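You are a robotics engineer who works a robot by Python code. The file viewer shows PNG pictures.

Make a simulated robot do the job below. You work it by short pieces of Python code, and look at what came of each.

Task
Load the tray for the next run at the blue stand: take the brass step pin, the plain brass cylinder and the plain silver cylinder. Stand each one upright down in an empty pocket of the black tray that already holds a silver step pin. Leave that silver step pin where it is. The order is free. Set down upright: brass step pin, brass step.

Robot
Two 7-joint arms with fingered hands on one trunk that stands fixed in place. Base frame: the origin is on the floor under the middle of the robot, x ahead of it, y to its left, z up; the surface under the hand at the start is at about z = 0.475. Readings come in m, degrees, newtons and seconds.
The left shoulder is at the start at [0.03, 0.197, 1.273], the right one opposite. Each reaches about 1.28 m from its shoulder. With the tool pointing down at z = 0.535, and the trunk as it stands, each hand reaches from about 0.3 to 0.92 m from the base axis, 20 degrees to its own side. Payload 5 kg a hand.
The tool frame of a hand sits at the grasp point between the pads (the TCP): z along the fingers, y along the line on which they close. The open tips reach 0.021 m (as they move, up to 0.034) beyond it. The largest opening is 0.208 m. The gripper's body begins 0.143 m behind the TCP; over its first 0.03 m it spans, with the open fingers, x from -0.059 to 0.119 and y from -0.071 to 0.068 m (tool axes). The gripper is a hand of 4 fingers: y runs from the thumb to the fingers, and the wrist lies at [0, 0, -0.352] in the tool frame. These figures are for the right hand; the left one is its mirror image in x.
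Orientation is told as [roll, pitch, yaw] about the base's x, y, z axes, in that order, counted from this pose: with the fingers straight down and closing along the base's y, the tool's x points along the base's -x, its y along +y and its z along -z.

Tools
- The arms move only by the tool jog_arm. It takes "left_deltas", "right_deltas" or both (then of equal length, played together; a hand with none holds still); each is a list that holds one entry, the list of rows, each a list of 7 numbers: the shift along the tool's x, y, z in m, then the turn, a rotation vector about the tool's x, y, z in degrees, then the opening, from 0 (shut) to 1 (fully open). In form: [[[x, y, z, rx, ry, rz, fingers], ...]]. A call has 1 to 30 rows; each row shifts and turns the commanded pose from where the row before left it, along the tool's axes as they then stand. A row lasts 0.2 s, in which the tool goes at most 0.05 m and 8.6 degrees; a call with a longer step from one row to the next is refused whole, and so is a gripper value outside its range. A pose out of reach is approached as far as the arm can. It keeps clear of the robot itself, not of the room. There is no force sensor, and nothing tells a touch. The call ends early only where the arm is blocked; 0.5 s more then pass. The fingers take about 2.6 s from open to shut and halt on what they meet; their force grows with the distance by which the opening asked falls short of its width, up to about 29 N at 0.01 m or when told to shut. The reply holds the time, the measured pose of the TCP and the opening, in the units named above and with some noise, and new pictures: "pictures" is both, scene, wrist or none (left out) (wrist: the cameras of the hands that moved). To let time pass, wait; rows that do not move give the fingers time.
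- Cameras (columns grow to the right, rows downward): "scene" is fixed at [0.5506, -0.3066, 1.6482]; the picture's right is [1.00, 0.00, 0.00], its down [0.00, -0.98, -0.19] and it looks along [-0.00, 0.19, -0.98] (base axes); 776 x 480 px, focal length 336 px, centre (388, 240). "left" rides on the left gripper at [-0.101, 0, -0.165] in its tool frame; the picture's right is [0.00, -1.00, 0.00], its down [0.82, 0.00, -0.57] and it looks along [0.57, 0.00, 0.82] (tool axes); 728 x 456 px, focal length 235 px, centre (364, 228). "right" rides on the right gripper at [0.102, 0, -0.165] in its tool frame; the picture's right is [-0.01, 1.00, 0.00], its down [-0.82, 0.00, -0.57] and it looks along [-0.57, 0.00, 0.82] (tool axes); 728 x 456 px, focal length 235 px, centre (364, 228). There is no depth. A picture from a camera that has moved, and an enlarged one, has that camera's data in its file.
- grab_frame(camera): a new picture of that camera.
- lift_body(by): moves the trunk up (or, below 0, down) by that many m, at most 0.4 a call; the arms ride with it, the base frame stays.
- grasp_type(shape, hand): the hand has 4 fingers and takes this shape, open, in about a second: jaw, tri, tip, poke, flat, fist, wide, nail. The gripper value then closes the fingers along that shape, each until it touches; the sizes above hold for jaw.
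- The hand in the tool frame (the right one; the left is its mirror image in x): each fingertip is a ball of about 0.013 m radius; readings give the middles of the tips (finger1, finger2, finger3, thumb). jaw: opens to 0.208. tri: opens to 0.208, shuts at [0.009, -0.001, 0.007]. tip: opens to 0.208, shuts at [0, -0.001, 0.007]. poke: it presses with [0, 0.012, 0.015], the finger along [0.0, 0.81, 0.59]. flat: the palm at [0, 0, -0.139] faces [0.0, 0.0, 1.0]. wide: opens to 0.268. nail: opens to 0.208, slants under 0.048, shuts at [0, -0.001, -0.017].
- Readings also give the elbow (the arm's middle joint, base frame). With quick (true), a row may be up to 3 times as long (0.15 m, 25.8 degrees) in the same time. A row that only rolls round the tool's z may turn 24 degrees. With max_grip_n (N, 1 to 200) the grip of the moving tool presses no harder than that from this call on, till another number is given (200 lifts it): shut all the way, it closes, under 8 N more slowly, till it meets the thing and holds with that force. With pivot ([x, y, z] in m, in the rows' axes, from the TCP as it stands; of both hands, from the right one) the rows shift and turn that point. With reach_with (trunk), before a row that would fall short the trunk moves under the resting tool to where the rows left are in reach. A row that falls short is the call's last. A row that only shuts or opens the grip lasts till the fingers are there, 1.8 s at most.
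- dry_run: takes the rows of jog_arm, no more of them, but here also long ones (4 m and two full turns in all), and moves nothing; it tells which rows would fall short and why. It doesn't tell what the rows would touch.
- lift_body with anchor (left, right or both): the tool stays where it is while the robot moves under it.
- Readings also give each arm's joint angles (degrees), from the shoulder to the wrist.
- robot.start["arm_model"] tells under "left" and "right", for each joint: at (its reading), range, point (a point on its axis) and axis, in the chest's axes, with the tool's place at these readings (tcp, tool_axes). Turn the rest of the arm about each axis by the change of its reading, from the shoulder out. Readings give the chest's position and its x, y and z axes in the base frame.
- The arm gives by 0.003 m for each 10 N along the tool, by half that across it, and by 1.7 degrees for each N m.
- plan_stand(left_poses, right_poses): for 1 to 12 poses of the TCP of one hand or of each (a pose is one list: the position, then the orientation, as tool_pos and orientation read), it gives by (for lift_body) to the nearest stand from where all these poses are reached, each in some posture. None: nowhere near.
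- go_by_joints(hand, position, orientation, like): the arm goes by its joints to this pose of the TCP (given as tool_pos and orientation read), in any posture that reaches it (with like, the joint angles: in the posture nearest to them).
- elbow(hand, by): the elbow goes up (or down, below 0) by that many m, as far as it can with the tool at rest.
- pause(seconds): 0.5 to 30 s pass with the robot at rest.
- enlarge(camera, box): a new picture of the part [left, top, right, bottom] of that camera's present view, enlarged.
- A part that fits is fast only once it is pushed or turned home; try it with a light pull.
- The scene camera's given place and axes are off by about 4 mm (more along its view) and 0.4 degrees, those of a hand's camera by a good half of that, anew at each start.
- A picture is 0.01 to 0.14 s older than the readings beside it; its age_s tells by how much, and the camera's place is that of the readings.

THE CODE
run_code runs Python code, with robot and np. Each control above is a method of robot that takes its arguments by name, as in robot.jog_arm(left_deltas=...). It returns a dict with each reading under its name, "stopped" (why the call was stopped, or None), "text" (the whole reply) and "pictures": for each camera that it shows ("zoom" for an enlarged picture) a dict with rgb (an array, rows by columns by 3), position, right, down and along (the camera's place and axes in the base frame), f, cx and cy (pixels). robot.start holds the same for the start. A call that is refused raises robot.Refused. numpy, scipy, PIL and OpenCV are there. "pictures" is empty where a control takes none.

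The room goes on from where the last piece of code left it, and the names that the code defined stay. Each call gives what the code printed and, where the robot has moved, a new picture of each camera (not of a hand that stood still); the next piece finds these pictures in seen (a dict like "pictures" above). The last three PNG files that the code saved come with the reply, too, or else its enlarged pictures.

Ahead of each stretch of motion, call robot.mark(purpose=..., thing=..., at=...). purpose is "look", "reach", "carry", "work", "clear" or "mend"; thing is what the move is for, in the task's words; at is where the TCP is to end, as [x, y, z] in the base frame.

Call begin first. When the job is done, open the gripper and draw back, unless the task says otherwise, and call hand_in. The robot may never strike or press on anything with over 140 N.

Request:
begin()

```text
The code runs in /workdir/runs/start0.
clock: 0.0
left_tool_pos: [0.7604, 0.3306, 0.7776]
left_orientation: [0.0, 0.1, 0.1]
left_width: 0.2079
left_shape: jaw
left_fingertips: [[-0.0373, 0.118, 0.0082], [0.0002, 0.1175, 0.0086], [0.0374, 0.1161, 0.008], [0.001, -0.1202, 0.0057]]
left_joint angles: [2.9, 58.6, -16.8, 82.0, -8.9, 36.7, 85.6]
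left_elbow: [0.4595, 0.3003, 1.4645]
right_tool_pos: [0.5644, -0.3287, 0.7854]
right_orientation: [0.0, 0.1, 0.0]
right_width: 0.2081
right_shape: jaw
right_fingertips: [[0.0362, 0.1166, 0.0096], [-0.0001, 0.1157, 0.0091], [-0.0371, 0.1165, 0.0089], [-0.0005, -0.1186, 0.0066]]
right_joint angles: [6.0, 44.1, -14.2, 116.2, -32.9, 17.5, -74.6]
right_elbow: [0.3912, -0.3516, 1.5495]
trunk travel left (down, up): [-0.125, 0.365]
chest position: [0.0049, -0.0004, 1.27]
chest axes: [[1.0, -0.0004, -0.0045], [0.0004, 1.0, 0.0001], [0.0045, -0.0001, 1.0]]
at 0 s; pictures: scene, right, left
```

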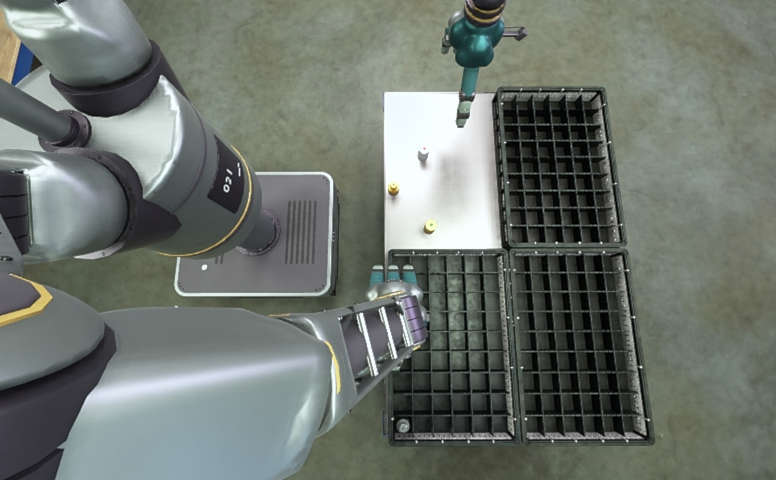

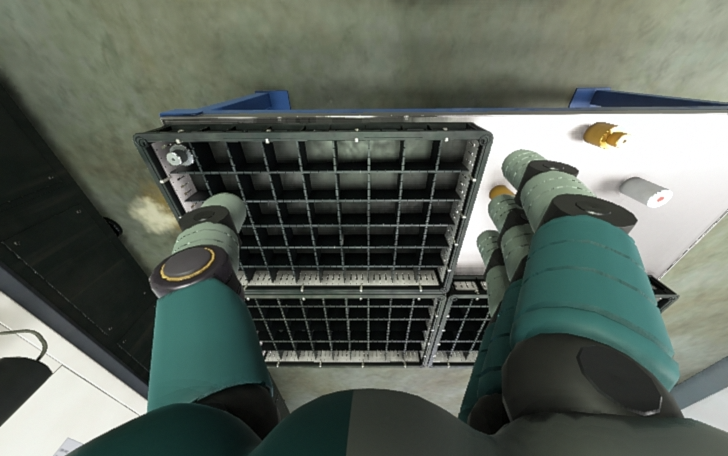

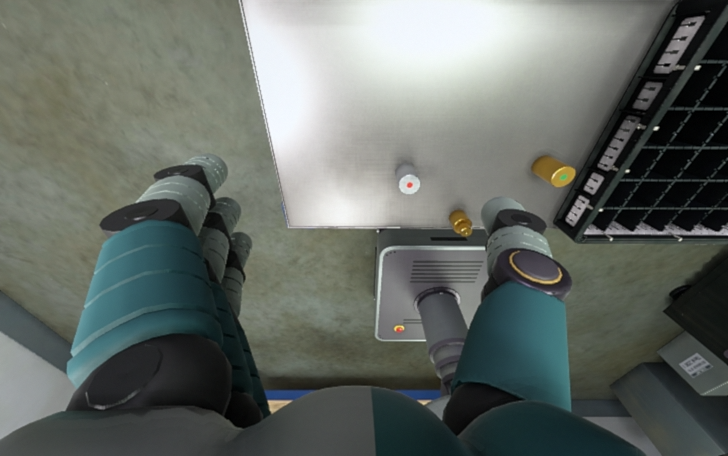

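```python
import numpy as np, json
from PIL import Image
print({k:(v if k not in('pictures','text') else None) for k,v in robot.start.items()})
for c,p in robot.start['pictures'].items():
    print(c,{k:(v if k!='rgb' else v.shape) for k,v in p.items()})
Z={}
def zoom(cam,box,name):
    r=robot.enlarge(camera=cam,box=box)
    p=r['pictures']['zoom']; Z[name]=p
    Image.fromarray(p['rgb']).save(name+'.png')
    print(name,{k:(v if k!='rgb' else v.shape) for k,v in p.items()})
    return p
zoom('scene',[370,130,490,250],'s1')
zoom('scene',[375,350,495,450],'s2')
zoom('scene',[360,230,540,460],'s3')
```

```text
{'stopped': None, 'text': None, 'clock': 0.0, 'left_tool_pos': [0.7604, 0.3306, 0.7776], 'left_orientation': [0.0, 0.1, 0.1], 'left_width': 0.2079, 'left_shape': 'jaw', 'left_fingertips': [[-0.0373, 0.118, 0.0082], [0.0002, 0.1175, 0.0086], [0.0374, 0.1161, 0.008], [0.001, -0.1202, 0.0057]], 'left_joint angles': [2.9, 58.6, -16.8, 82.0, -8.9, 36.7, 85.6], 'left_elbow': [0.4595, 0.3003, 1.4645], 'right_tool_pos': [0.5644, -0.3287, 0.7854], 'right_orientation': [0.0, 0.1, 0.0], 'right_width': 0.2081, 'right_shape': 'jaw', 'right_fingertips': [[0.0362, 0.1166, 0.0096], [-0.0001, 0.1157, 0.0091], [-0.0371, 0.1165, 0.0089], [-0.0005, -0.1186, 0.0066]], 'right_joint angles': [6.0, 44.1, -14.2, 116.2, -32.9, 17.5, -74.6], 'right_elbow': [0.3912, -0.3516, 1.5495], 'trunk travel left (down, up)': [-0.125, 0.365], 'chest position': [0.0049, -0.0004, 1.27], 'chest axes': [[1.0, -0.0004, -0.0045], [0.0004, 1.0, 0.0001], [0.0045, -0.0001, 1.0]], 'pictures': None, 'arm_model': {'left': {'at': [2.9, 58.59, -16.83, 81.97, -8.9, 36.65, 85.58], 'range': [[-129.0, 129.0], [-84.0, 118.0], [-147.0, 147.0], [2.0, 147.0], [-164.0, 164.0], [-115.0, 115.0], [-172.0, 172.0]], 'point': [[0.025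, 0.1359, -0.1654], [0.0243, 0.197, 0.0018], [0.1463, 0.2284, 0.0705], [0.452, 0.3025, 0.1932], [0.5704, 0.3182, 0.1062], [0.751, 0.3319, -0.1333], [0.7516, 0.3319, -0.2033]], 'axis': [[-0.0042, 0.343, 0.9394], [-0.049, 0.9382, -0.3427], [-0.8502, -0.2193, -0.4786], [-0.1986, 0.9756, -0.0941], [-0.6016, -0.0456, 0.7975], [-0.0766, 0.9971, -0.0007], [-0.008, 0.0001, 1.0]], 'slides': [False, False, False, False, False, False, False], 'tcp': [0.7538, 0.3319, -0.4855], 'tool_axes': [[-1.0, 0.0004, -0.008], [0.0004, 1.0, -0.0001], [0.008, -0.0001, -1.0]]}, 'right': {'at': [6.03, 44.09, -14.16, 116.18, -32.88, 17.49, -74.64], 'range': [[-129.0, 129.0], [-84.0, 118.0], [-147.0, 147.0], [2.0, 147.0], [-164.0, 164.0], [-115.0, 115.0], [-172.0, 172.0]], 'point': [[0.025, -0.1358, -0.1654], [0.0243, -0.1968, 0.0018], [0.1232, -0.242, 0.0955], [0.3828, -0.3503, 0.2823], [0.4642, -0.3525, 0.159], [0.5535, -0.3286, -0.1267], [0.5541, -0.3285, -0.1967]], 'axis': [[0.0042, 0.3428, -0.9394], [0.1035, 0.9342, 0.3414], [0.689, -0.3149, 0.6528], [0.2759, 0.9468, 0.1655], [0.2975, 0.0797, -0.9514], [-0.2645, 0.9644, -0.0019], [0.008, 0.0002, -1.0]], 'slides': [False, False, False, False, False, False, False], 'tcp': [0.5564, -0.3285, -0.4788], 'tool_axes': [[-1.0, 0.0004, -0.008], [0.0004, 1.0, 0.0002], [0.008, 0.0002, -1.0]]}}}
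scene {'position': array([ 0.5506, -0.3066,  1.6482]), 'right': array([1.    , 0.0018, 0.    ]), 'down': array([ 0.0017, -0.9827, -0.1853]), 'along': array([-3.000e-04,  1.853e-01, -9.827e-01]), 'f': 335.8, 'cx': 388.0, 'cy': 240.0, 'age_s': 0.136, 'rgb': (480, 776, 3)}
right {'position': array([ 0.4623, -0.3267,  0.9495]), 'right': array([5.9e-03, 1.0e+00, 7.0e-04]), 'down': array([ 0.8218, -0.0053,  0.5697]), 'along': array([ 0.5697, -0.0028, -0.8218]), 'f': 234.7, 'cx': 364.0, 'cy': 228.0, 'age_s': 0.115, 'rgb': (456, 728, 3)}
left {'position': array([0.861 , 0.3315, 0.9408]), 'right': array([ 0.0043, -1.    ,  0.0013]), 'down': array([-0.8207, -0.0029,  0.5713]), 'along': array([-0.5713, -0.0036, -0.8207]), 'f': 234.7, 'cx': 364.0, 'cy': 228.0, 'age_s': 0.126, 'rgb': (456, 728, 3)}
s1 {'position': array([ 0.5506, -0.3066,  1.6482]), 'right': array([1.    , 0.0018, 0.    ]), 'down': array([ 0.0017, -0.9827, -0.1853]), 'along': array([-3.000e-04,  1.853e-01, -9.827e-01]), 'f': 1343.1, 'cx': 220.0, 'cy': 440.0, 'age_s': 0.136, 'rgb': (480, 776, 3)}
s2 {'position': array([ 0.5506, -0.3066,  1.6482]), 'right': array([1.    , 0.0018, 0.    ]), 'down': array([ 0.0017, -0.9827, -0.1853]), 'along': array([-3.000e-04,  1.853e-01, -9.827e-01]), 'f': 1611.7, 'cx': 162.4, 'cy': -528.0, 'age_s': 0.136, 'rgb': (480, 776, 3)}
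s3 {'position': array([ 0.5506, -0.3066,  1.6482]), 'right': array([1.    , 0.0018, 0.    ]), 'down': array([ 0.0017, -0.9827, -0.1853]), 'along': array([-3.000e-04,  1.853e-01, -9.827e-01]), 'f': 700.7, 'cx': 258.6, 'cy': 20.9, 'age_s': 0.136, 'rgb': (480, 776, 3)}
at 0 s; pictures: s1.png, s2.png, s3.png
```

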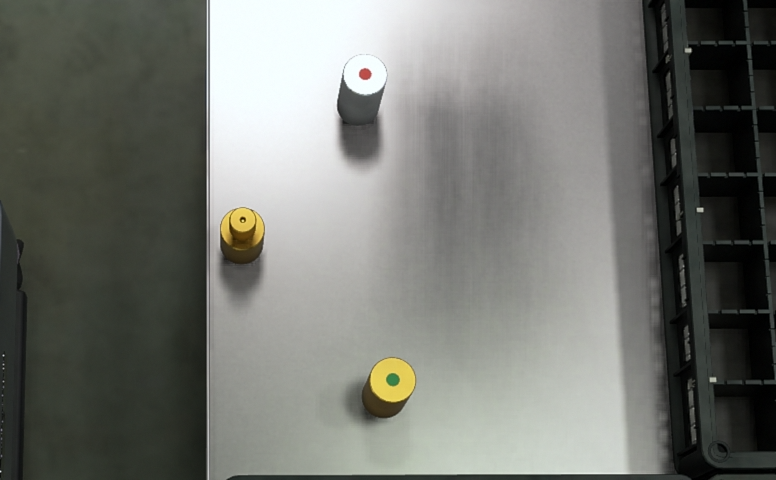

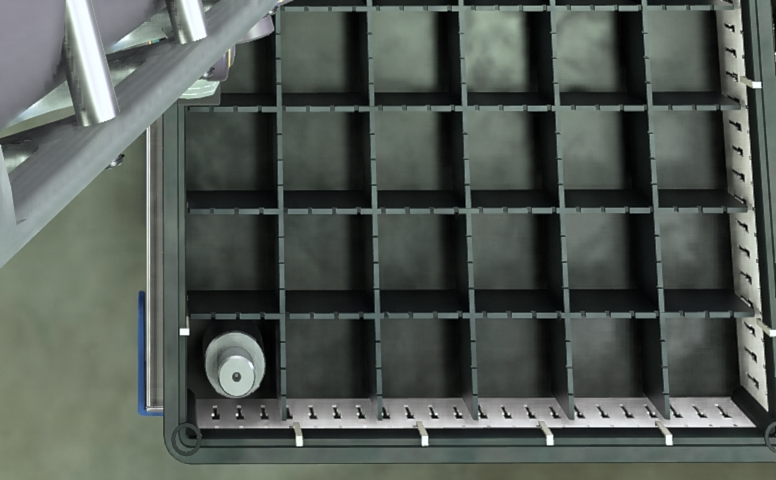

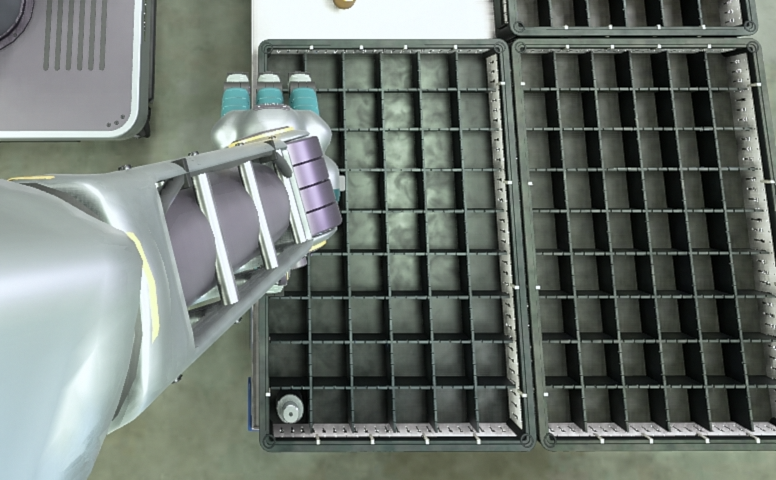

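```python
zoom('left',[380,140,590,250],'l1')
zoom('right',[570,105,690,220],'r1')
zoom('right',[130,115,290,215],'r2')
```

```text
l1 {'position': array([0.861 , 0.3315, 0.9408]), 'right': array([ 0.0043, -1.    ,  0.0013]), 'down': array([-0.8207, -0.0029,  0.5713]), 'along': array([-0.5713, -0.0036, -0.8207]), 'f': 813.7, 'cx': -55.5, 'cy': 342.4, 'age_s': 0.126, 'rgb': (456, 728, 3)}
r1 {'position': array([ 0.4623, -0.3267,  0.9495]), 'right': array([5.9e-03, 1.0e+00, 7.0e-04]), 'down': array([ 0.8218, -0.0053,  0.5697]), 'along': array([ 0.5697, -0.0028, -0.8218]), 'f': 930.7, 'cx': -690.7, 'cy': 487.7, 'age_s': 0.115, 'rgb': (456, 728, 3)}
r2 {'position': array([ 0.4623, -0.3267,  0.9495]), 'right': array([5.9e-03, 1.0e+00, 7.0e-04]), 'down': array([ 0.8218, -0.0053,  0.5697]), 'along': array([ 0.5697, -0.0028, -0.8218]), 'f': 1068.0, 'cx': 1064.7, 'cy': 514.6, 'age_s': 0.115, 'rgb': (456, 728, 3)}
at 0 s; pictures: l1.png, r1.png, r2.png
```

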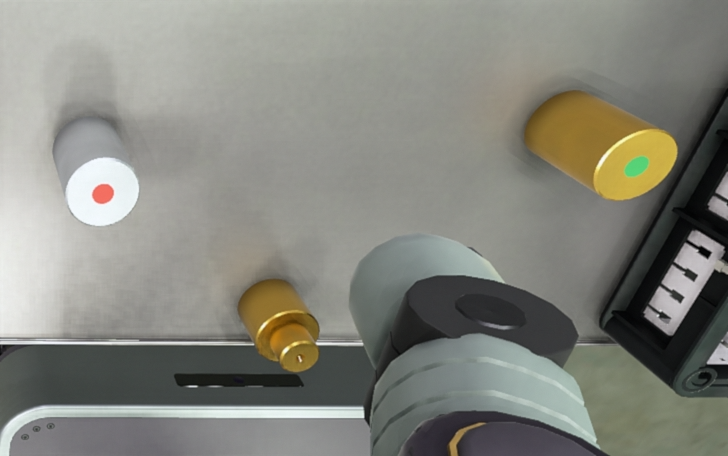

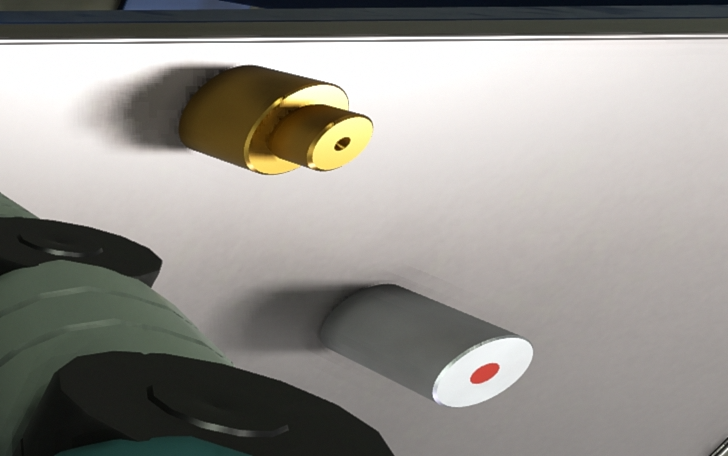

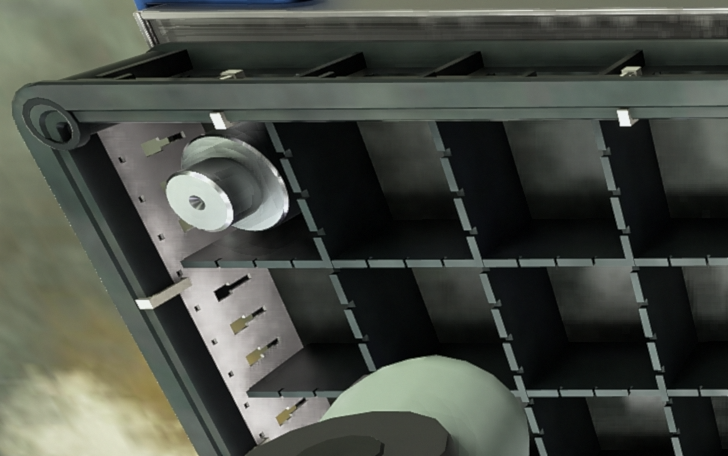

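```python
zoom('right',[330,115,510,225],'r3')
zoom('right',[320,205,500,315],'r4')
zoom('scene',[485,80,665,260],'s4')
```

```text
r3 {'position': array([ 0.4623, -0.3267,  0.9495]), 'right': array([5.9e-03, 1.0e+00, 7.0e-04]), 'down': array([ 0.8218, -0.0053,  0.5697]), 'along': array([ 0.5697, -0.0028, -0.8218]), 'f': 949.3, 'cx': 137.5, 'cy': 462.6, 'age_s': 0.115, 'rgb': (456, 728, 3)}
r4 {'position': array([ 0.4623, -0.3267,  0.9495]), 'right': array([5.9e-03, 1.0e+00, 7.0e-04]), 'down': array([ 0.8218, -0.0053,  0.5697]), 'along': array([ 0.5697, -0.0028, -0.8218]), 'f': 949.3, 'cx': 178.0, 'cy': 98.6, 'age_s': 0.115, 'rgb': (456, 728, 3)}
s4 {'position': array([ 0.5506, -0.3066,  1.6482]), 'right': array([1.    , 0.0018, 0.    ]), 'down': array([ 0.0017, -0.9827, -0.1853]), 'along': array([-3.000e-04,  1.853e-01, -9.827e-01]), 'f': 895.4, 'cx': -110.7, 'cy': 426.7, 'age_s': 0.136, 'rgb': (480, 776, 3)}
at 0 s; pictures: r3.png, r4.png, s4.png
```

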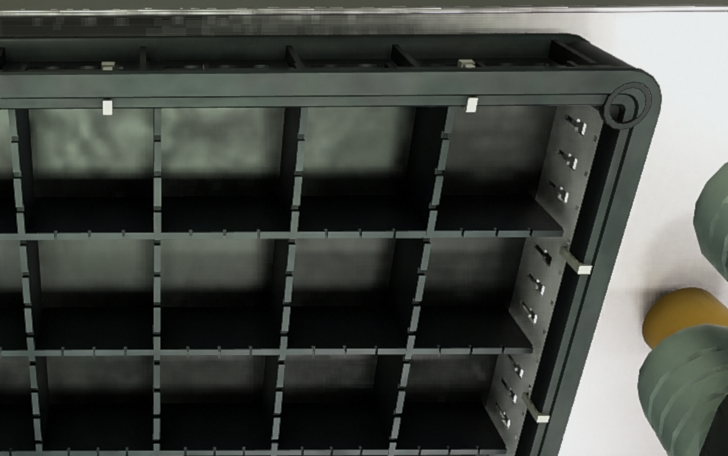

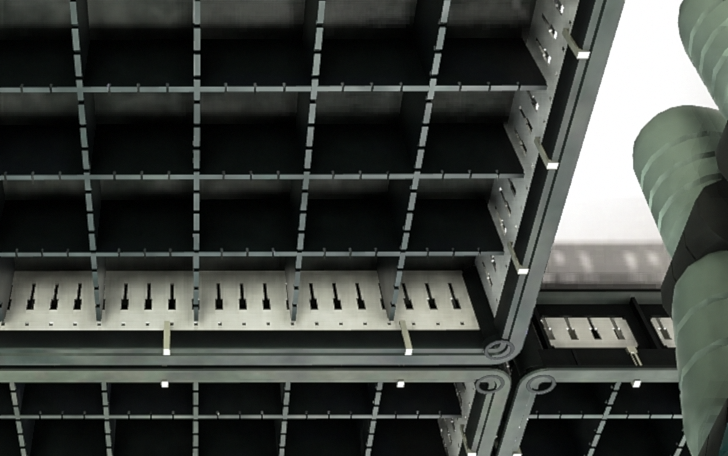

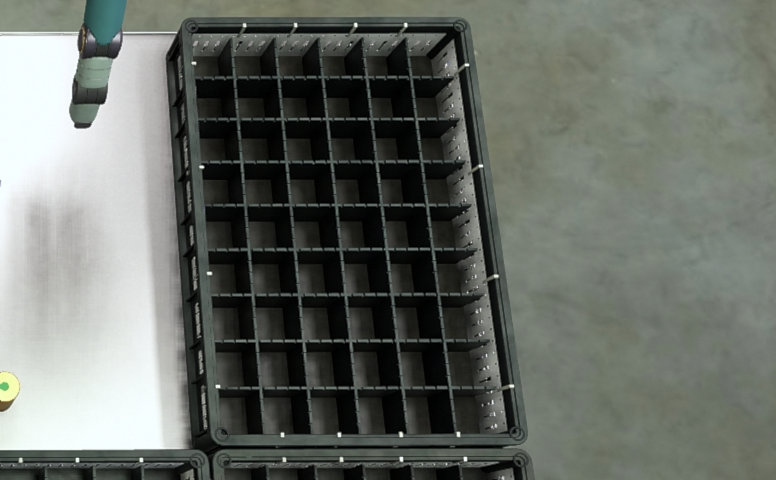

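```python
def ray(p,u,v):
    d=np.array(p['along'])+np.array(p['right'])*(u-p['cx'])/p['f']+np.array(p['down'])*(v-p['cy'])/p['f']
    return np.array(p['position'],float),d/np.linalg.norm(d)
def tri(*obs):
    A=np.zeros((3,3));b=np.zeros(3);rs=[]
    for p,u,v in obs:
        if isinstance(p,str):p=Z[p]
        o,d=ray(p,u,v);M=np.eye(3)-np.outer(d,d);A+=M;b+=M@o;rs.append((o,M))
    x=np.linalg.solve(A,b)
    return x.round(4),[round(float(np.linalg.norm(M@(x-o))),4) for o,M in rs]
def onz(p,u,v,z):
    if isinstance(p,str):p=Z[p]
    o,d=ray(p,u,v);return (o+d*(z-o[2])/d[2]).round(4)
def proj(p,X):
    if isinstance(p,str):p=Z[p]
    X=np.array(X)-np.array(p['position']);z=X@np.array(p['along'])
    return np.array([p['cx']+p['f']*(X@np.array(p['right']))/z,p['cy']+p['f']*(X@np.array(p['down']))/z]).T
print('silver cyl',tri(('s1',365,74),('l1',103,193.5),('r1',484.5,373.5)))
print('silver cyl',tri(('l1',103,193.5),('r1',484.5,373.5)))
print('brass pin',tri(('s1',242.5,219.5),('l1',299,358),('r1',342,144)))
print('brass pin',tri(('l1',299,358),('r1',342,144)))
print('brass cyl',tri(('s1',392.7,380),('l1',637,166)))
print('silver pin',tri(('s2',236,377),('r2',197,203)))
print('tray corner near right',tri(('s2',186,438),('r2',50,123)))
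print('tray corner near left',tri(('s3',267,48),('r3',627,104)))
print('tray corner far left',tri(('s3',502,46),('r4',499,349)))
print('divider crossing 1,1',tri(('s2',283,315),('r2',327,263)))
print('divider crossing 1,2',tri(('s2',281.5,211),('r2',477,263)))
print('divider crossing 2,1',tri(('s2',378,315),('r2',372,392)))
```

```text
silver cyl (array([0.6785, 0.2414, 0.5407]), [0.0086, 0.0044, 0.0059])
silver cyl (array([0.6798, 0.2469, 0.5437]), [0.0008, 0.0008])
brass pin (array([0.5692, 0.1073, 0.5374]), [0.009, 0.0047, 0.0062])
brass pin (array([0.5708, 0.1138, 0.5397]), [0.0001, 0.0001])
brass cyl (array([ 0.6945, -0.0418,  0.5301]), [0.0035, 0.0035])
silver pin (array([ 0.6021, -0.6866,  0.5151]), [0.0038, 0.0038])
tray corner near right (array([ 0.5686, -0.7205,  0.5238]), [0.0025, 0.0025])
tray corner near left (array([ 0.5598, -0.1448,  0.578 ]), [0.0043, 0.0043])
tray corner far left (array([ 0.9335, -0.1337,  0.5503]), [0.0061, 0.0061])
divider crossing 1,1 (array([ 0.6335, -0.653 ,  0.5022]), [0.0037, 0.0037])
divider crossing 1,2 (array([ 0.6335, -0.5879,  0.5028]), [0.0044, 0.0044])
divider crossing 2,1 (array([ 0.6941, -0.651 ,  0.5099]), [0.0026, 0.0026])
at 0 s; pictures: none, as the robot has not moved
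```

```python
zoom('left',[548,140,728,252],'l2')
zoom('left',[568,40,728,160],'l3')
zoom('scene',[380,240,500,315],'s5')
```

```text
l2 {'position': array([0.861 , 0.3315, 0.9408]), 'right': array([ 0.0043, -1.    ,  0.0013]), 'down': array([-0.8207, -0.0029,  0.5713]), 'along': array([-0.5713, -0.0036, -0.8207]), 'f': 949.3, 'cx': -744.2, 'cy': 357.4, 'age_s': 0.126, 'rgb': (456, 728, 3)}
l3 {'position': array([0.861 , 0.3315, 0.9408]), 'right': array([ 0.0043, -1.    ,  0.0013]), 'down': array([-0.8207, -0.0029,  0.5713]), 'along': array([-0.5713, -0.0036, -0.8207]), 'f': 892.0, 'cx': -655.2, 'cy': 714.4, 'age_s': 0.126, 'rgb': (456, 728, 3)}
s5 {'position': array([ 0.5506, -0.3066,  1.6482]), 'right': array([1.    , 0.0018, 0.    ]), 'down': array([ 0.0017, -0.9827, -0.1853]), 'along': array([-3.000e-04,  1.853e-01, -9.827e-01]), 'f': 2148.9, 'cx': 55.2, 'cy': 0.0, 'age_s': 0.136, 'rgb': (480, 776, 3)}
at 0 s; pictures: l2.png, l3.png, s5.png
```

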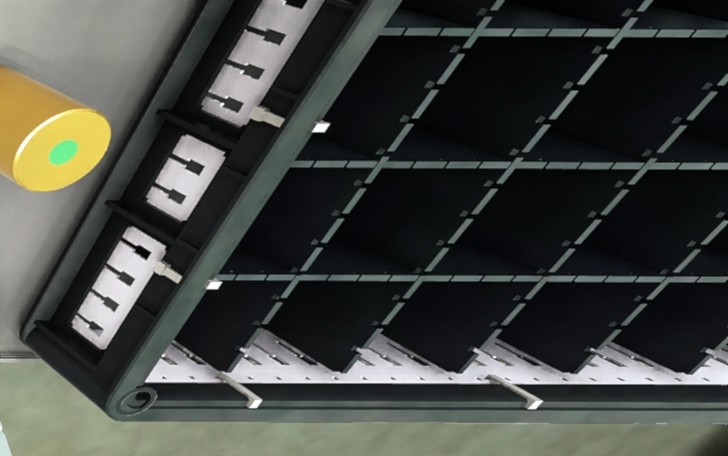

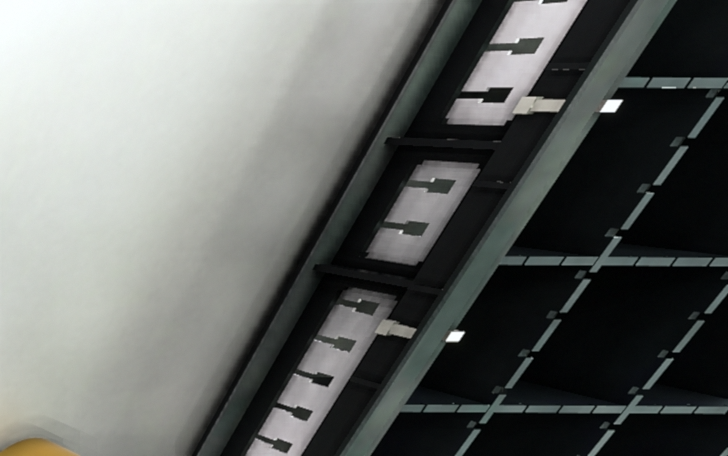

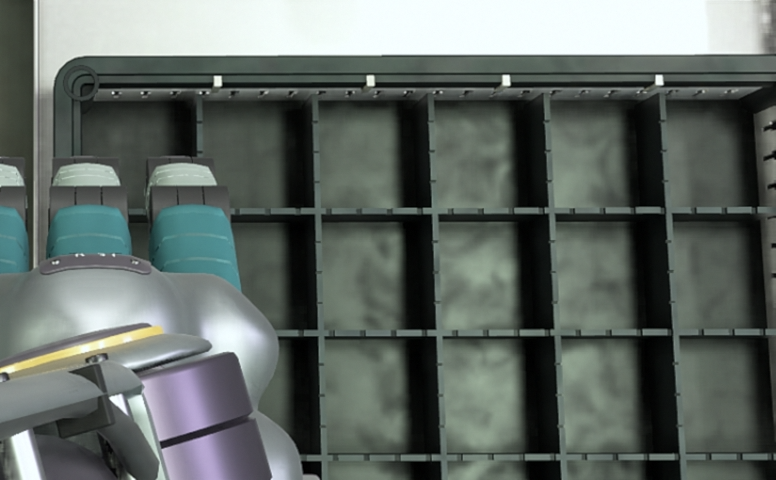

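```python
from scipy.optimize import least_squares
from scipy.spatial.transform import Rotation as Rot
camof={'s':'scene','r':'right','l':'left'}
grid=[('s5',2,1,317.5,211.5),('s5',3,1,435,211),('s5',4,1,552,210.5),('s5',5,1,669,210),('s5',2,2,321,333),('s5',3,2,440,333),('s5',4,2,558,332.5),('s5',5,2,676,332),('s5',2,3,324,457.5),('s5',3,3,443,457.5),('s5',4,3,563,457.5),('s5',5,3,682,457),
('r3',1,1,431,234),('r3',1,2,293.5,235),('r3',1,3,157.5,236),('r3',1,4,22,237),('r3',2,1,411,351),('r3',2,2,284,352),('r3',2,3,157,353),('r3',2,4,31,353.5),
('r4',3,1,432,88),('r4',3,2,314,88.5),('r4',3,3,197,89),('r4',3,4,80,89.5),('r4',4,1,417,176),('r4',4,2,307,176.5),('r4',4,3,196.5,177),('r4',4,4,87,177.5),('r4',5,1,404,253),('r4',5,2,300,254),('r4',5,3,196,254),('r4',5,4,93,254.5),
('l2',1,1,297,277.5),('l2',1,2,421,278),('l2',1,3,544,278.5),('l2',1,4,667,279),('l2',2,1,380,164),('l2',2,2,513,165),('l2',2,3,645,166),('l2',3,1,476,32),('l2',3,2,620,33),('l3',3,1,494,408),('l3',3,2,630,409),('l3',4,1,601,261),
('s2',1,8,283,315),('s2',2,8,378,315),('s2',3,8,472,315),('s2',4,8,567,315),('s2',5,8,661,314),('s2',1,7,281.5,211),('s2',2,7,374,211),('s2',3,7,468,210.5),('s2',4,7,562,210),('s2',5,7,655,210),('s2',1,6,279,108),('s2',3,6,463,107.5),('s2',5,6,648,107),
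('r2',1,8,327,263),('r2',1,7,477,263),('r2',1,6,630,262),('r2',2,8,372,392),('r2',2,7,521,393),('r2',2,6,665,393)]
pts={'silver':[('s1',365,74),('l1',103,193.5),('r1',484.5,373.5)],
'bpin':[('s1',242.5,219.5),('l1',299,358),('r1',342,144)],
'bcyl':[('s1',392.7,380),('l1',637,166),('l2',63,152)],
'spin':[('s2',236,377),('r2',197,203)],
'c1':[('s5',217,80),('r3',584,269),('l2',213,285)],
'c2':[('s5',370,80),('r3',543,418),('r4',583,54),('l2',320,127)],
'c3':[('s5',506,79),('r4',552,165),('l3',455,336)],
'c4':[('s5',659,79),('r4',522,271),('l3',611,105)],
'n1':[('r3',471,104),('l2',255,403)],'n2':[('r3',107,107),('l2',534,404)],'n4':[('r2',219,120),('s2',184,331)],
'ringNL':[('s5',82,83),('r3',627,104),('l2',137,401)],'ringNR':[('s2',186,438),('r2',50,123)],'ringFL':[('s3',502,46),('r4',499,349)]}
def corr(p,c):
    R=np.array([p['right'],p['down'],p['along']]).T
    R2=R@Rot.from_rotvec(c[3:6]).as_matrix()
    q=dict(p);q['position']=np.array(p['position'])+R@c[:3];q['right'],q['down'],q['along']=R2.T
    return q
def gpt(g,i,j):
    x0,y0,z,dx,dy,th=g
    a=(i-3)*dx;b=-(j-4.5)*dy
    return np.array([x0+a*np.cos(th)-b*np.sin(th),y0+a*np.sin(th)+b*np.cos(th),z])
def fit(verbose=True):
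    names=list(pts)
    def unpack(x):
        return {'s':x[0:6],'r':x[6:12],'l':x[12:18]},x[18:24],{n:x[24+3*k:27+3*k] for k,n in enumerate(names)}
    def res(x):
        C,g,P=unpack(x);r=[]
        cams={n:corr(Z[n],C[n[0]]) for n in Z}
        for n,i,j,u,v in grid: r+=list((proj(cams[n],gpt(g,i,j))-[u,v])/1.5)
        for k in names:
            for n,u,v in pts[k]: r+=list((proj(cams[n],P[k])-[u,v])/1.2)
        r+=list(C['s'][:3]/[.004,.004,.008])+list(C['s'][3:]/np.radians(.4))
        for h in 'rl': r+=list(C[h][:3]/.0022)+list(C[h][3:]/np.radians(.25))
        for a,b in [('ringNL','ringNR'),('ringNL','ringFL'),('c1','c2'),('c1','c3'),('c1','c4'),('c1','n1'),('c1','n2'),('c1','n4')]: r.append((P[a][2]-P[b][2])/.0005)
        return np.array(r)
    x0=np.r_[np.zeros(18),[.75,-.43,.52,.06,.063,0],np.concatenate([tri(*pts[n])[0] for n in names])]
    s=least_squares(res,x0,loss='soft_l1',x_scale=0.001)
    C,g,P=unpack(s.x)
    cov=np.linalg.inv(s.jac.T@s.jac);sd=np.sqrt(np.diag(cov))
    if verbose:
        print('rms',np.sqrt(np.mean(s.fun**2)),'max',np.abs(s.fun).max())
        for h in C: print(h,(C[h][:3]*1000).round(1),np.degrees(C[h][3:]).round(2))
        print('grid',g.round(4),sd[18:24].round(4))
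        for k,n in enumerate(names): print(n,P[n].round(4),sd[24+3*k:27+3*k].round(4))
    return C,g,P,s
C,g,P,s=fit()
```

```text
rms 0.605836843856821 max 6.3242221694764185
s [-0.2 -3.1  3.4] [0.45 0.03 0.2 ]
r [-0.6 -0.6  0.1] [-0.12 -0.2  -0.09]
l [ 0.2 -0.1 -0.7] [-0.07  0.29 -0.07]
grid [ 7.474e-01 -4.142e-01  5.303e-01  6.060e-02  6.260e-02 -1.000e-04] [0.0021 0.0026 0.0027 0.0003 0.0003 0.003 ]
silver [0.6797 0.2439 0.5426] [0.002  0.0021 0.0027]
bpin [0.5708 0.1099 0.5395] [0.0019 0.0019 0.0026]
bcyl [ 0.6965 -0.0341  0.5412] [0.0018 0.0019 0.0027]
spin [ 0.5966 -0.6651  0.5422] [0.0026 0.0037 0.0032]
c1 [ 0.6341 -0.1301  0.5515] [0.0018 0.0019 0.0025]
c2 [ 0.7128 -0.1301  0.5515] [0.0018 0.0019 0.0025]
c3 [ 0.7827 -0.13    0.5516] [0.0019 0.0019 0.0026]
c4 [ 0.8615 -0.13    0.5515] [0.002  0.002  0.0026]
n1 [ 0.563  -0.1944  0.5514] [0.0019 0.002  0.0026]
n2 [ 0.5632 -0.3414  0.5514] [0.002  0.0023 0.0026]
n4 [ 0.5635 -0.6353  0.5514] [0.0025 0.0035 0.0026]
ringNL [ 0.5638 -0.1314  0.5512] [0.0019 0.0019 0.0025]
ringNR [ 0.5642 -0.697   0.5512] [0.0026 0.0038 0.0026]
ringFL [ 0.9314 -0.1306  0.5511] [0.003  0.0022 0.0026]
at 0 s; pictures: none, as the robot has not moved
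```

```python
CZ={n:corr(Z[n],C[n[0]]) for n in Z}
for n,i,j,u,v in grid:
    e=proj(CZ[n],gpt(g,i,j))-[u,v]
    if np.abs(e).max()>1.8: print(n,i,j,e.round(1))
def onplane(p,u,v,ax,val):
    o,d=ray(p,u,v);return (o+d*(val-o[ax])/d[ax]).round(4)
y8=gpt(g,3,8)[1]
print('floor from s2',onplane(CZ['s2'],420,291,1,y8+0.0015),onplane(CZ['s2'],420,190,1,gpt(g,3,7)[1]+.0015))
x1=gpt(g,1,3)[0];x2=gpt(g,2,3)[0]
print('floor from r3',onplane(CZ['r3'],220,197,0,x1-.0015),onplane(CZ['r3'],220,306,0,x2-.0015))
print('floor from r2',onplane(CZ['r2'],450,220,0,x1-.0015))
print('shoulder silver pin',tri((CZ['s2'],234.5,362),(CZ['r2'],235,183)))
print('shoulder brass pin',tri((CZ['s1'],242.3,230),(CZ['r1'],297,129),(CZ['l1'],287,335)))
zoom('left',[385,155,435,205],'l4')
zoom('left',[520,145,590,195],'l5')
zoom('left',[435,200,485,245],'l6')
```

```text
l3 3 2 [-2.1  0.6]
r2 2 8 [9.5 1.9]
r2 2 6 [-2.1 -0.4]
floor from s2 [ 0.7215 -0.6318  0.4846] [ 0.7239 -0.5692  0.4823]
floor from r3 [ 0.6247 -0.2884  0.4827] [ 0.6853 -0.2857  0.4808]
floor from r2 [ 0.6247 -0.6044  0.4831]
shoulder silver pin (array([ 0.5958, -0.6635,  0.521 ]), [0.0, 0.0])
shoulder brass pin (array([0.5708, 0.1093, 0.5163]), [0.0008, 0.0011, 0.0007])
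l4 {'position': array([0.861 , 0.3315, 0.9408]), 'right': array([ 0.0043, -1.    ,  0.0013]), 'down': array([-0.8207, -0.0029,  0.5713]), 'along': array([-0.5713, -0.0036, -0.8207]), 'f': 2140.7, 'cx': -55.5, 'cy': 665.8, 'age_s': 0.126, 'rgb': (456, 728, 3)}
l5 {'position': array([0.861 , 0.3315, 0.9408]), 'right': array([ 0.0043, -1.    ,  0.0013]), 'down': array([-0.8207, -0.0029,  0.5713]), 'along': array([-0.5713, -0.0036, -0.8207]), 'f': 2140.7, 'cx': -1377.9, 'cy': 757.0, 'age_s': 0.126, 'rgb': (456, 728, 3)}
l6 {'position': array([0.861 , 0.3315, 0.9408]), 'right': array([ 0.0043, -1.    ,  0.0013]), 'down': array([-0.8207, -0.0029,  0.5713]), 'along': array([-0.5713, -0.0036, -0.8207]), 'f': 2378.5, 'cx': -608.8, 'cy': 283.7, 'age_s': 0.126, 'rgb': (456, 728, 3)}
at 0 s; pictures: l4.png, l5.png, l6.png
```

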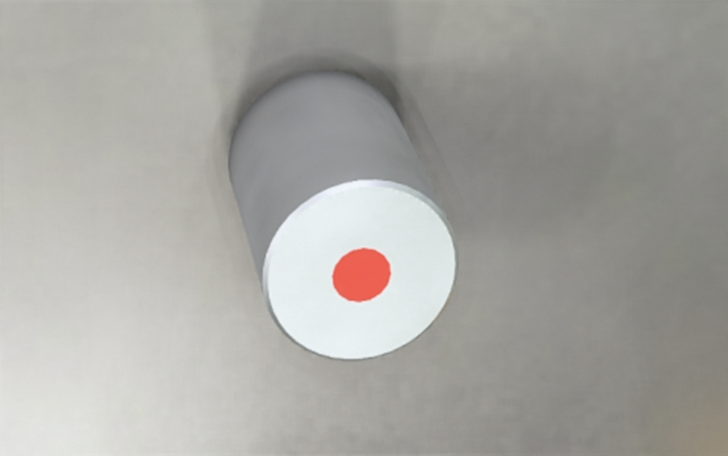

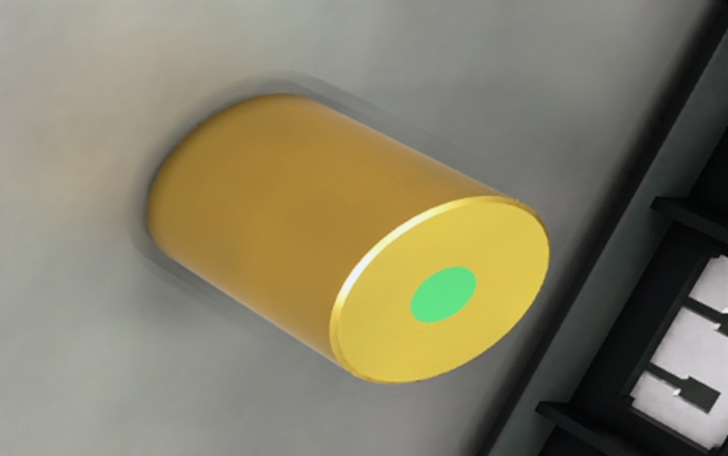

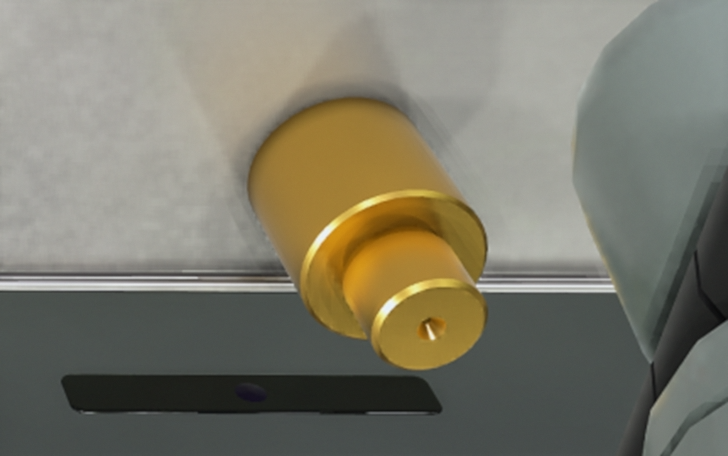

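```python
import cv2
grid=[q for q in grid if not(q[0]=='r2' and q[1]==2 and q[2]==8)]
pts['silver'].append(('l4',361.5,275));pts['bcyl'].append(('l5',443,294.5));pts['bpin'].append(('l6',431.5,328))
C,g,P,s=fit()
CZ={n:corr(Z[n],C[n[0]]) for n in Z}
def rad(n,c,z,uvs):
    return [round(float(np.linalg.norm(onz(CZ[n],u,v,z)[:2]-c[:2])),4) for u,v in uvs]
print('silver r',rad('l4',P['silver'],P['silver'][2]-.001,[(263,285),(457,262),(352,359),(370,180)]))
print('bcyl r',rad('l5',P['bcyl'],P['bcyl'][2]-.001,[(330,330),(550,255),(390,383),(490,196)]))
print('bpin top r',rad('l6',P['bpin'],P['bpin'][2]-.001,[(371,333),(487,315),(420,370),(440,279)]))
for z in (.514,.516,.518): print('bpin sh r',z,rad('l6',P['bpin'],z,[(300,280),(488,248),(420,190),(350,338)]))
for z in (.474,.476,.478,.480,.482):
    print(z,rad('l4',P['silver'],z,[(325,71),(229,160),(280,84)]),rad('l5',P['bcyl'],z,[(147,210),(280,94),(200,124)]),rad('l6',P['bpin'],z,[(249,185),(350,97),(285,120)]))
```

```text
rms 0.42751869208381243 max 1.8916078153994913
s [-0.3 -3.2  3.7] [0.44 0.04 0.18]
r [-0.6 -0.7  0.1] [-0.14 -0.21 -0.1 ]
l [ 0.2 -0.1 -0.9] [-0.08  0.29 -0.08]
grid [ 7.475e-01 -4.143e-01  5.302e-01  6.060e-02  6.260e-02  4.000e-04] [0.0021 0.0025 0.0027 0.0003 0.0003 0.003 ]
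silver [0.6796 0.2437 0.5423] [0.0019 0.002  0.0026]
bpin [0.5709 0.1093 0.5396] [0.0019 0.0019 0.0025]
bcyl [ 0.6964 -0.0342  0.5412] [0.0018 0.0019 0.0027]
spin [ 0.5967 -0.6652  0.5423] [0.0026 0.0037 0.0032]
c1 [ 0.6341 -0.1303  0.5514] [0.0018 0.0019 0.0025]
c2 [ 0.7128 -0.1302  0.5514] [0.0018 0.0019 0.0025]
c3 [ 0.7828 -0.1301  0.5515] [0.0019 0.0019 0.0025]
c4 [ 0.8616 -0.1301  0.5515] [0.002  0.002  0.0026]
n1 [ 0.563  -0.1945  0.5513] [0.0019 0.002  0.0026]
n2 [ 0.5632 -0.3415  0.5514] [0.0021 0.0023 0.0026]
n4 [ 0.5636 -0.6354  0.5513] [0.0025 0.0034 0.0026]
ringNL [ 0.5639 -0.1316  0.5512] [0.0019 0.0019 0.0025]
ringNR [ 0.5643 -0.6972  0.5512] [0.0026 0.0037 0.0026]
ringFL [ 0.9315 -0.1307  0.5511] [0.003  0.0022 0.0026]
silver r [0.0197, 0.0194, 0.0194, 0.0198]
bcyl r [0.0199, 0.0197, 0.0198, 0.0197]
bpin top r [0.0119, 0.0118, 0.0117, 0.0118]
bpin sh r 0.514 [0.0189, 0.0213, 0.0181, 0.0216]
bpin sh r 0.516 [0.0194, 0.0203, 0.0191, 0.0203]
bpin sh r 0.518 [0.0202, 0.0196, 0.0204, 0.0192]
0.474 [0.018, 0.019, 0.0173] [0.018, 0.0186, 0.0172] [0.0183, 0.0173, 0.0168]
0.476 [0.0187, 0.0192, 0.0181] [0.019, 0.019, 0.0187] [0.0186, 0.0185, 0.0183]
0.478 [0.0194, 0.0193, 0.0189] [0.0202, 0.0197, 0.0203] [0.0192, 0.0197, 0.0198]
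0.48 [0.0201, 0.0196, 0.0197] [0.0214, 0.0205, 0.0218] [0.0198, 0.0209, 0.0213]
0.482 [0.0208, 0.0199, 0.0205] [0.0226, 0.0213, 0.0234] [0.0206, 0.0222, 0.0227]
at 0 s; pictures: none, as the robot has not moved
```

```python
R0=np.diag([-1.,1,-1])
def Rof(rpy): return Rot.from_euler('xyz',rpy,degrees=True).as_matrix()@R0
cmd={'right':[np.array(robot.start['right_tool_pos']),Rof([0,0,0]),1.0],'left':[np.array(robot.start['left_tool_pos']),Rof([0,0,0]),1.0]}
def rows_from(hand,poses):
    p,R,o=cmd[hand];rows=[]
    for p2,R2,o2 in poses:
        rows.append([float(v) for v in list(R.T@(p2-p))+list(np.degrees(Rot.from_matrix(R.T@R2).as_rotvec()))+[o2]])
        p,R=p2,R2
    return rows
def path(hand,way,yaw=None,op=None,n=None,step=0.035,blend=0.04,opspan=(0,1),ease=True):
    p,R,o=cmd[hand]
    W=[p]+[np.array(w,float) for w in way]
    D=[W[0]]
    for k in range(1,len(W)-1):
        a,b,c=W[k-1],W[k],W[k+1]
        bl=blend[k-1] if hasattr(blend,'__len__') else blend
        la=min(bl,np.linalg.norm(a-b)*(.95 if k==1 else .5));lc=min(bl,np.linalg.norm(c-b)*(.95 if k==len(W)-2 else .5))
        A=b+(a-b)/np.linalg.norm(a-b)*la;Cc=b+(c-b)/np.linalg.norm(c-b)*lc
        for t in np.linspace(0,1,15): D.append((1-t)**2*A+2*t*(1-t)*b+t*t*Cc)
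    D.append(W[-1]);D=np.array(D)
    S=np.r_[0,np.cumsum(np.linalg.norm(np.diff(D,axis=0),axis=1))]
    if n is None: n=max(2,int(np.ceil(S[-1]/step*1.35)))
    t=(np.arange(n)+.5)/n
    v=np.minimum(1,np.minimum(t,1-t)/.25) if ease else np.ones(n)
    u=np.cumsum(v)/v.sum()
    R2=R if yaw is None else Rof([0,0,yaw]);rv=Rot.from_matrix(R.T@R2).as_rotvec()
    o2=o if op is None else op
    out=[]
    for k in range(n):
        q=np.array([np.interp(u[k]*S[-1],S,D[:,a]) for a in range(3)])
        f=np.clip(((k+1)/n-opspan[0])/(opspan[1]-opspan[0]),0,1)
        out.append((q,R@Rot.from_rotvec(rv*u[k]).as_matrix(),o+(o2-o)*f))
    return out
LOG=[]
def tipsw(r,h='right'):
    return np.array(r[h+'_tool_pos'])+np.array(r[h+'_fingertips'])@Rof(r[h+'_orientation']).T
def show(r,h='right'):
    print('t',r['clock'],'stopped',r['stopped'],'pos',r[h+'_tool_pos'],'cmd',cmd[h][0].round(4),'ori',r[h+'_orientation'],'w',r[h+'_width'])
    print(' tips',r[h+'_fingertips']);print(' joints',r[h+'_joint angles'],'chest',r['chest position'])
    print(' tips world',tipsw(r,h)[[1,3]].round(4).tolist())
def go(right=None,left=None,**kw):
    a={}
    if right:a['right_deltas']=[rows_from('right',right)]
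    if left:a['left_deltas']=[rows_from('left',left)]
    r=robot.jog_arm(**a,**kw)
    if right:cmd['right']=list(right[-1])
    if left:cmd['left']=list(left[-1])
    LOG.append(r)
    if right:show(r,'right')
    if left:show(r,'left')
    return r
hov=[0.571,0.109,0.635]
robot.mark(purpose='reach',thing='brass step pin',at=hov)
r=robot.grasp_type(shape='tip',hand='right');print(r['text'])
pp=path('right',[[0.57,0.06,0.72],hov],yaw=45,op=0.06/0.208,step=0.042,blend=0.1)
print(len(pp));print(robot.dry_run(right_deltas=[rows_from('right',pp)])['text'])
print(robot.plan_stand(right_poses=[[0.571,0.109,0.545,0,0,45],[0.68,0.244,0.545,0,0,45],[0.68,0.244,0.66,0,0,45],[0.696,-0.034,0.545,0,0,45],[0.778,-0.289,0.55,0,0,45],[0.657,-0.289,0.55,0,0,45]])['text'])
```

```text
clock: 0.9
left_tool_pos: [0.7603, 0.3305, 0.7779]
left_orientation: [0.0, 0.1, 0.1]
left_width: 0.2079
left_shape: jaw
left_fingertips: [[-0.0373, 0.118, 0.0082], [0.0002, 0.1175, 0.0086], [0.0374, 0.1161, 0.008], [0.001, -0.1202, 0.0057]]
left_joint angles: [2.9, 58.6, -16.8, 81.9, -8.9, 36.8, 85.6]
left_elbow: [0.4595, 0.3003, 1.4645]
right_tool_pos: [0.5644, -0.3287, 0.7853]
right_orientation: [0.1, 0.1, -0.1]
right_width: 0.2081
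right_shape: tip
right_fingertips: [[0.0366, 0.1628, -0.0175], [-0.0001, 0.1157, 0.0091], [-0.0367, 0.1625, -0.0188], [0.0, -0.1201, 0.0057]]
right_joint angles: [6.2, 44.1, -14.0, 116.1, -32.8, 17.6, -74.7]
right_elbow: [0.3912, -0.3516, 1.5495]
trunk travel left (down, up): [-0.125, 0.365]
chest position: [0.0049, -0.0004, 1.27]
chest axes: [[1.0, 0.0, -0.0045], [0.0, 1.0, 0.0001], [0.0045, -0.0001, 1.0]]
16
every row is in reach
right fingertips at the last pose, as now bent (base frame): [[0.428, 0.198, 0.655], [0.487, 0.191, 0.628], [0.48, 0.251, 0.655], [0.654, 0.024, 0.631]]
by: -0.1
at 1 s; pictures: scene
```

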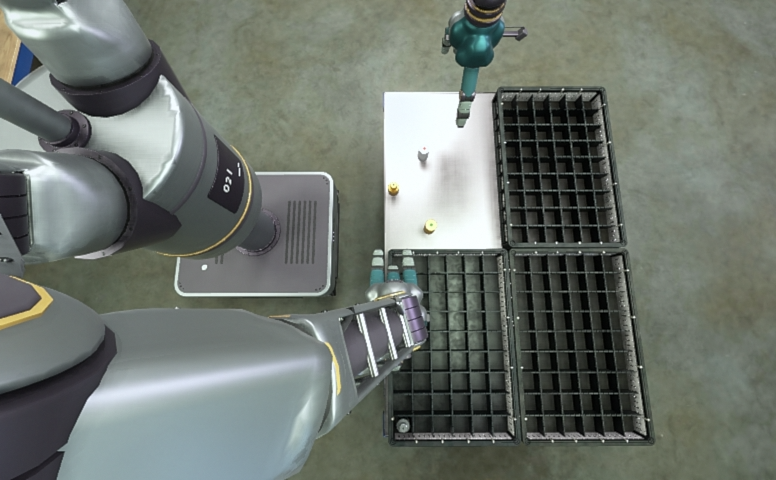

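```python
for q in [[0.571,0.109,0.545,0,0,45],[0.68,0.244,0.545,0,0,45],[0.68,0.244,0.66,0,0,45],[0.696,-0.034,0.545,0,0,45],[0.778,-0.289,0.55,0,0,45],[0.717,-0.289,0.55,0,0,45],[0.657,-0.289,0.55,0,0,45]]:
    print(q,robot.plan_stand(right_poses=[q])['text'])
for q in [[0.68,0.244,0.545,0,0,-45],[0.657,-0.2265,0.55,0,0,-45],[0.657,-0.2265,0.55,0,0,45],[0.657,-0.164,0.55,0,0,0]]:
    print('L',q,robot.plan_stand(left_poses=[q])['text'])
for tgt in ([0.571,0.109,0.545],[0.68,0.244,0.548],[0.696,-0.034,0.548]):
    pq=path('right',[[tgt[0],tgt[1],0.68],tgt],yaw=45,step=0.045,blend=0.05)
    print(tgt,robot.dry_run(right_deltas=[rows_from('right',pq)])['text'])
```

```text
[0.571, 0.109, 0.545, 0, 0, 45] by: 0.0
[0.68, 0.244, 0.545, 0, 0, 45] by: -0.1
[0.68, 0.244, 0.66, 0, 0, 45] by: -0.1
[0.696, -0.034, 0.545, 0, 0, 45] by: -0.1
[0.778, -0.289, 0.55, 0, 0, 45] by: -0.1
[0.717, -0.289, 0.55, 0, 0, 45] by: -0.1
[0.657, -0.289, 0.55, 0, 0, 45] by: 0.0
L [0.68, 0.244, 0.545, 0, 0, -45] by: -0.1
L [0.657, -0.2265, 0.55, 0, 0, -45] by: -0.1
L [0.657, -0.2265, 0.55, 0, 0, 45] by: -0.1
L [0.657, -0.164, 0.55, 0, 0, 0] by: -0.1
[0.571, 0.109, 0.545] every row is in reach
right fingertips at the last pose, as now bent (base frame): [[0.428, 0.198, 0.564], [0.487, 0.191, 0.537], [0.48, 0.251, 0.564], [0.654, 0.024, 0.54]]
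[0.68, 0.244, 0.548] every row is in reach
right fingertips at the last pose, as now bent (base frame): [[0.537, 0.333, 0.568], [0.596, 0.326, 0.541], [0.589, 0.386, 0.568], [0.763, 0.159, 0.544]]
[0.696, -0.034, 0.548] every row is in reach
right fingertips at the last pose, as now bent (base frame): [[0.553, 0.055, 0.568], [0.612, 0.048, 0.541], [0.605, 0.108, 0.568], [0.779, -0.119, 0.544]]
at 1 s; pictures: scene
```

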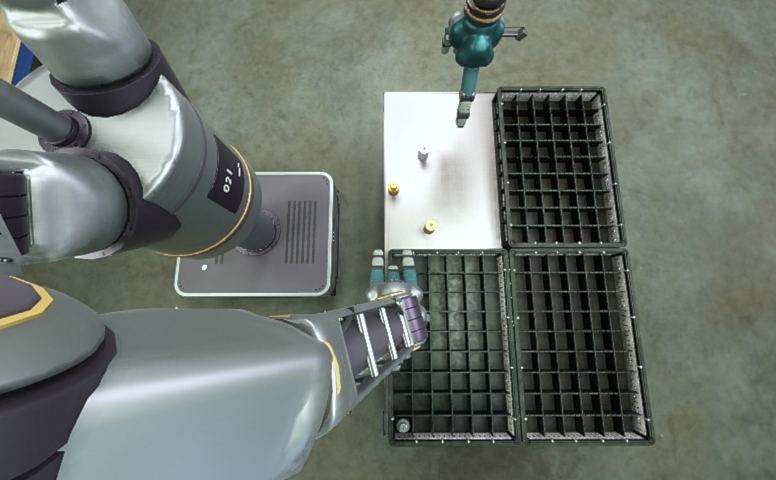

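```python
r=go(right=pp,pictures='both')
for c,p in r['pictures'].items(): print(c,{k:(v if k!='rgb' else v.shape) for k,v in p.items()})
```

```text
t 5.3 stopped None pos [0.5693, 0.1101, 0.6357] cmd [0.571 0.109 0.635] ori [-0.1, -0.1, 44.9] w 0.06
 tips [[0.0376, 0.1648, -0.0206], [0.0004, 0.0426, 0.0079], [-0.0375, 0.1642, -0.0203], [0.0001, -0.045, 0.0053]]
 joints [-25.1, 77.2, -6.4, 96.6, -41.6, 18.5, -70.8] chest [0.006, 0.0017, 1.2709]
 tips world [[0.539, 0.14, 0.6277], [0.601, 0.0782, 0.6305]]
scene {'position': array([ 0.5506, -0.3066,  1.6482]), 'right': array([1.    , 0.0018, 0.    ]), 'down': array([ 0.0017, -0.9827, -0.1853]), 'along': array([-3.000e-04,  1.853e-01, -9.827e-01]), 'f': 335.8, 'cx': 388.0, 'cy': 240.0, 'age_s': 0.122, 'rgb': (480, 776, 3)}
right {'position': array([0.4978, 0.0401, 0.8007]), 'right': array([-0.703 ,  0.7112,  0.0016]), 'down': array([0.5846, 0.5766, 0.5707]), 'along': array([ 0.4049,  0.4022, -0.8212]), 'f': 234.7, 'cx': 364.0, 'cy': 228.0, 'age_s': 0.134, 'rgb': (456, 728, 3)}
at 5 s; pictures: scene, right
```

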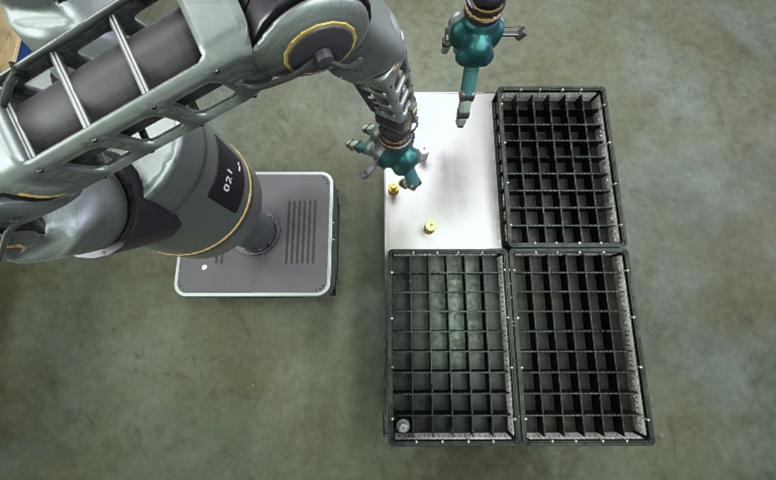

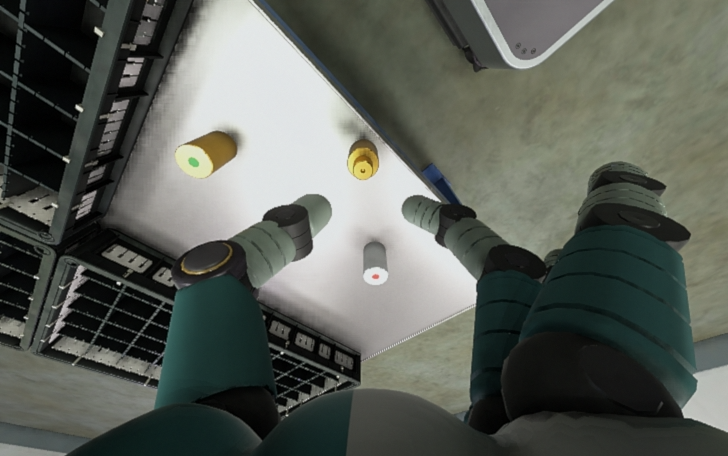

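```python
zoom('right',[300,125,440,230],'r5')
zoom('right',[160,115,260,190],'r6')
zoom('right',[330,230,420,300],'r7')
```

```text
r5 {'position': array([0.4978, 0.0401, 0.8007]), 'right': array([-0.703 ,  0.7112,  0.0016]), 'down': array([0.5846, 0.5766, 0.5707]), 'along': array([ 0.4049,  0.4022, -0.8212]), 'f': 1019.4, 'cx': 337.9, 'cy': 447.3, 'age_s': 0.134, 'rgb': (456, 728, 3)}
r6 {'position': array([0.4978, 0.0401, 0.8007]), 'right': array([-0.703 ,  0.7112,  0.0016]), 'down': array([0.5846, 0.5766, 0.5707]), 'along': array([ 0.4049,  0.4022, -0.8212]), 'f': 1427.1, 'cx': 1300.3, 'cy': 687.0, 'age_s': 0.134, 'rgb': (456, 728, 3)}
r7 {'position': array([0.4978, 0.0401, 0.8007]), 'right': array([-0.703 ,  0.7112,  0.0016]), 'down': array([0.5846, 0.5766, 0.5707]), 'along': array([ 0.4049,  0.4022, -0.8212]), 'f': 1529.1, 'cx': 292.3, 'cy': -13.0, 'age_s': 0.134, 'rgb': (456, 728, 3)}
at 5 s; pictures: r5.png, r6.png, r7.png
```

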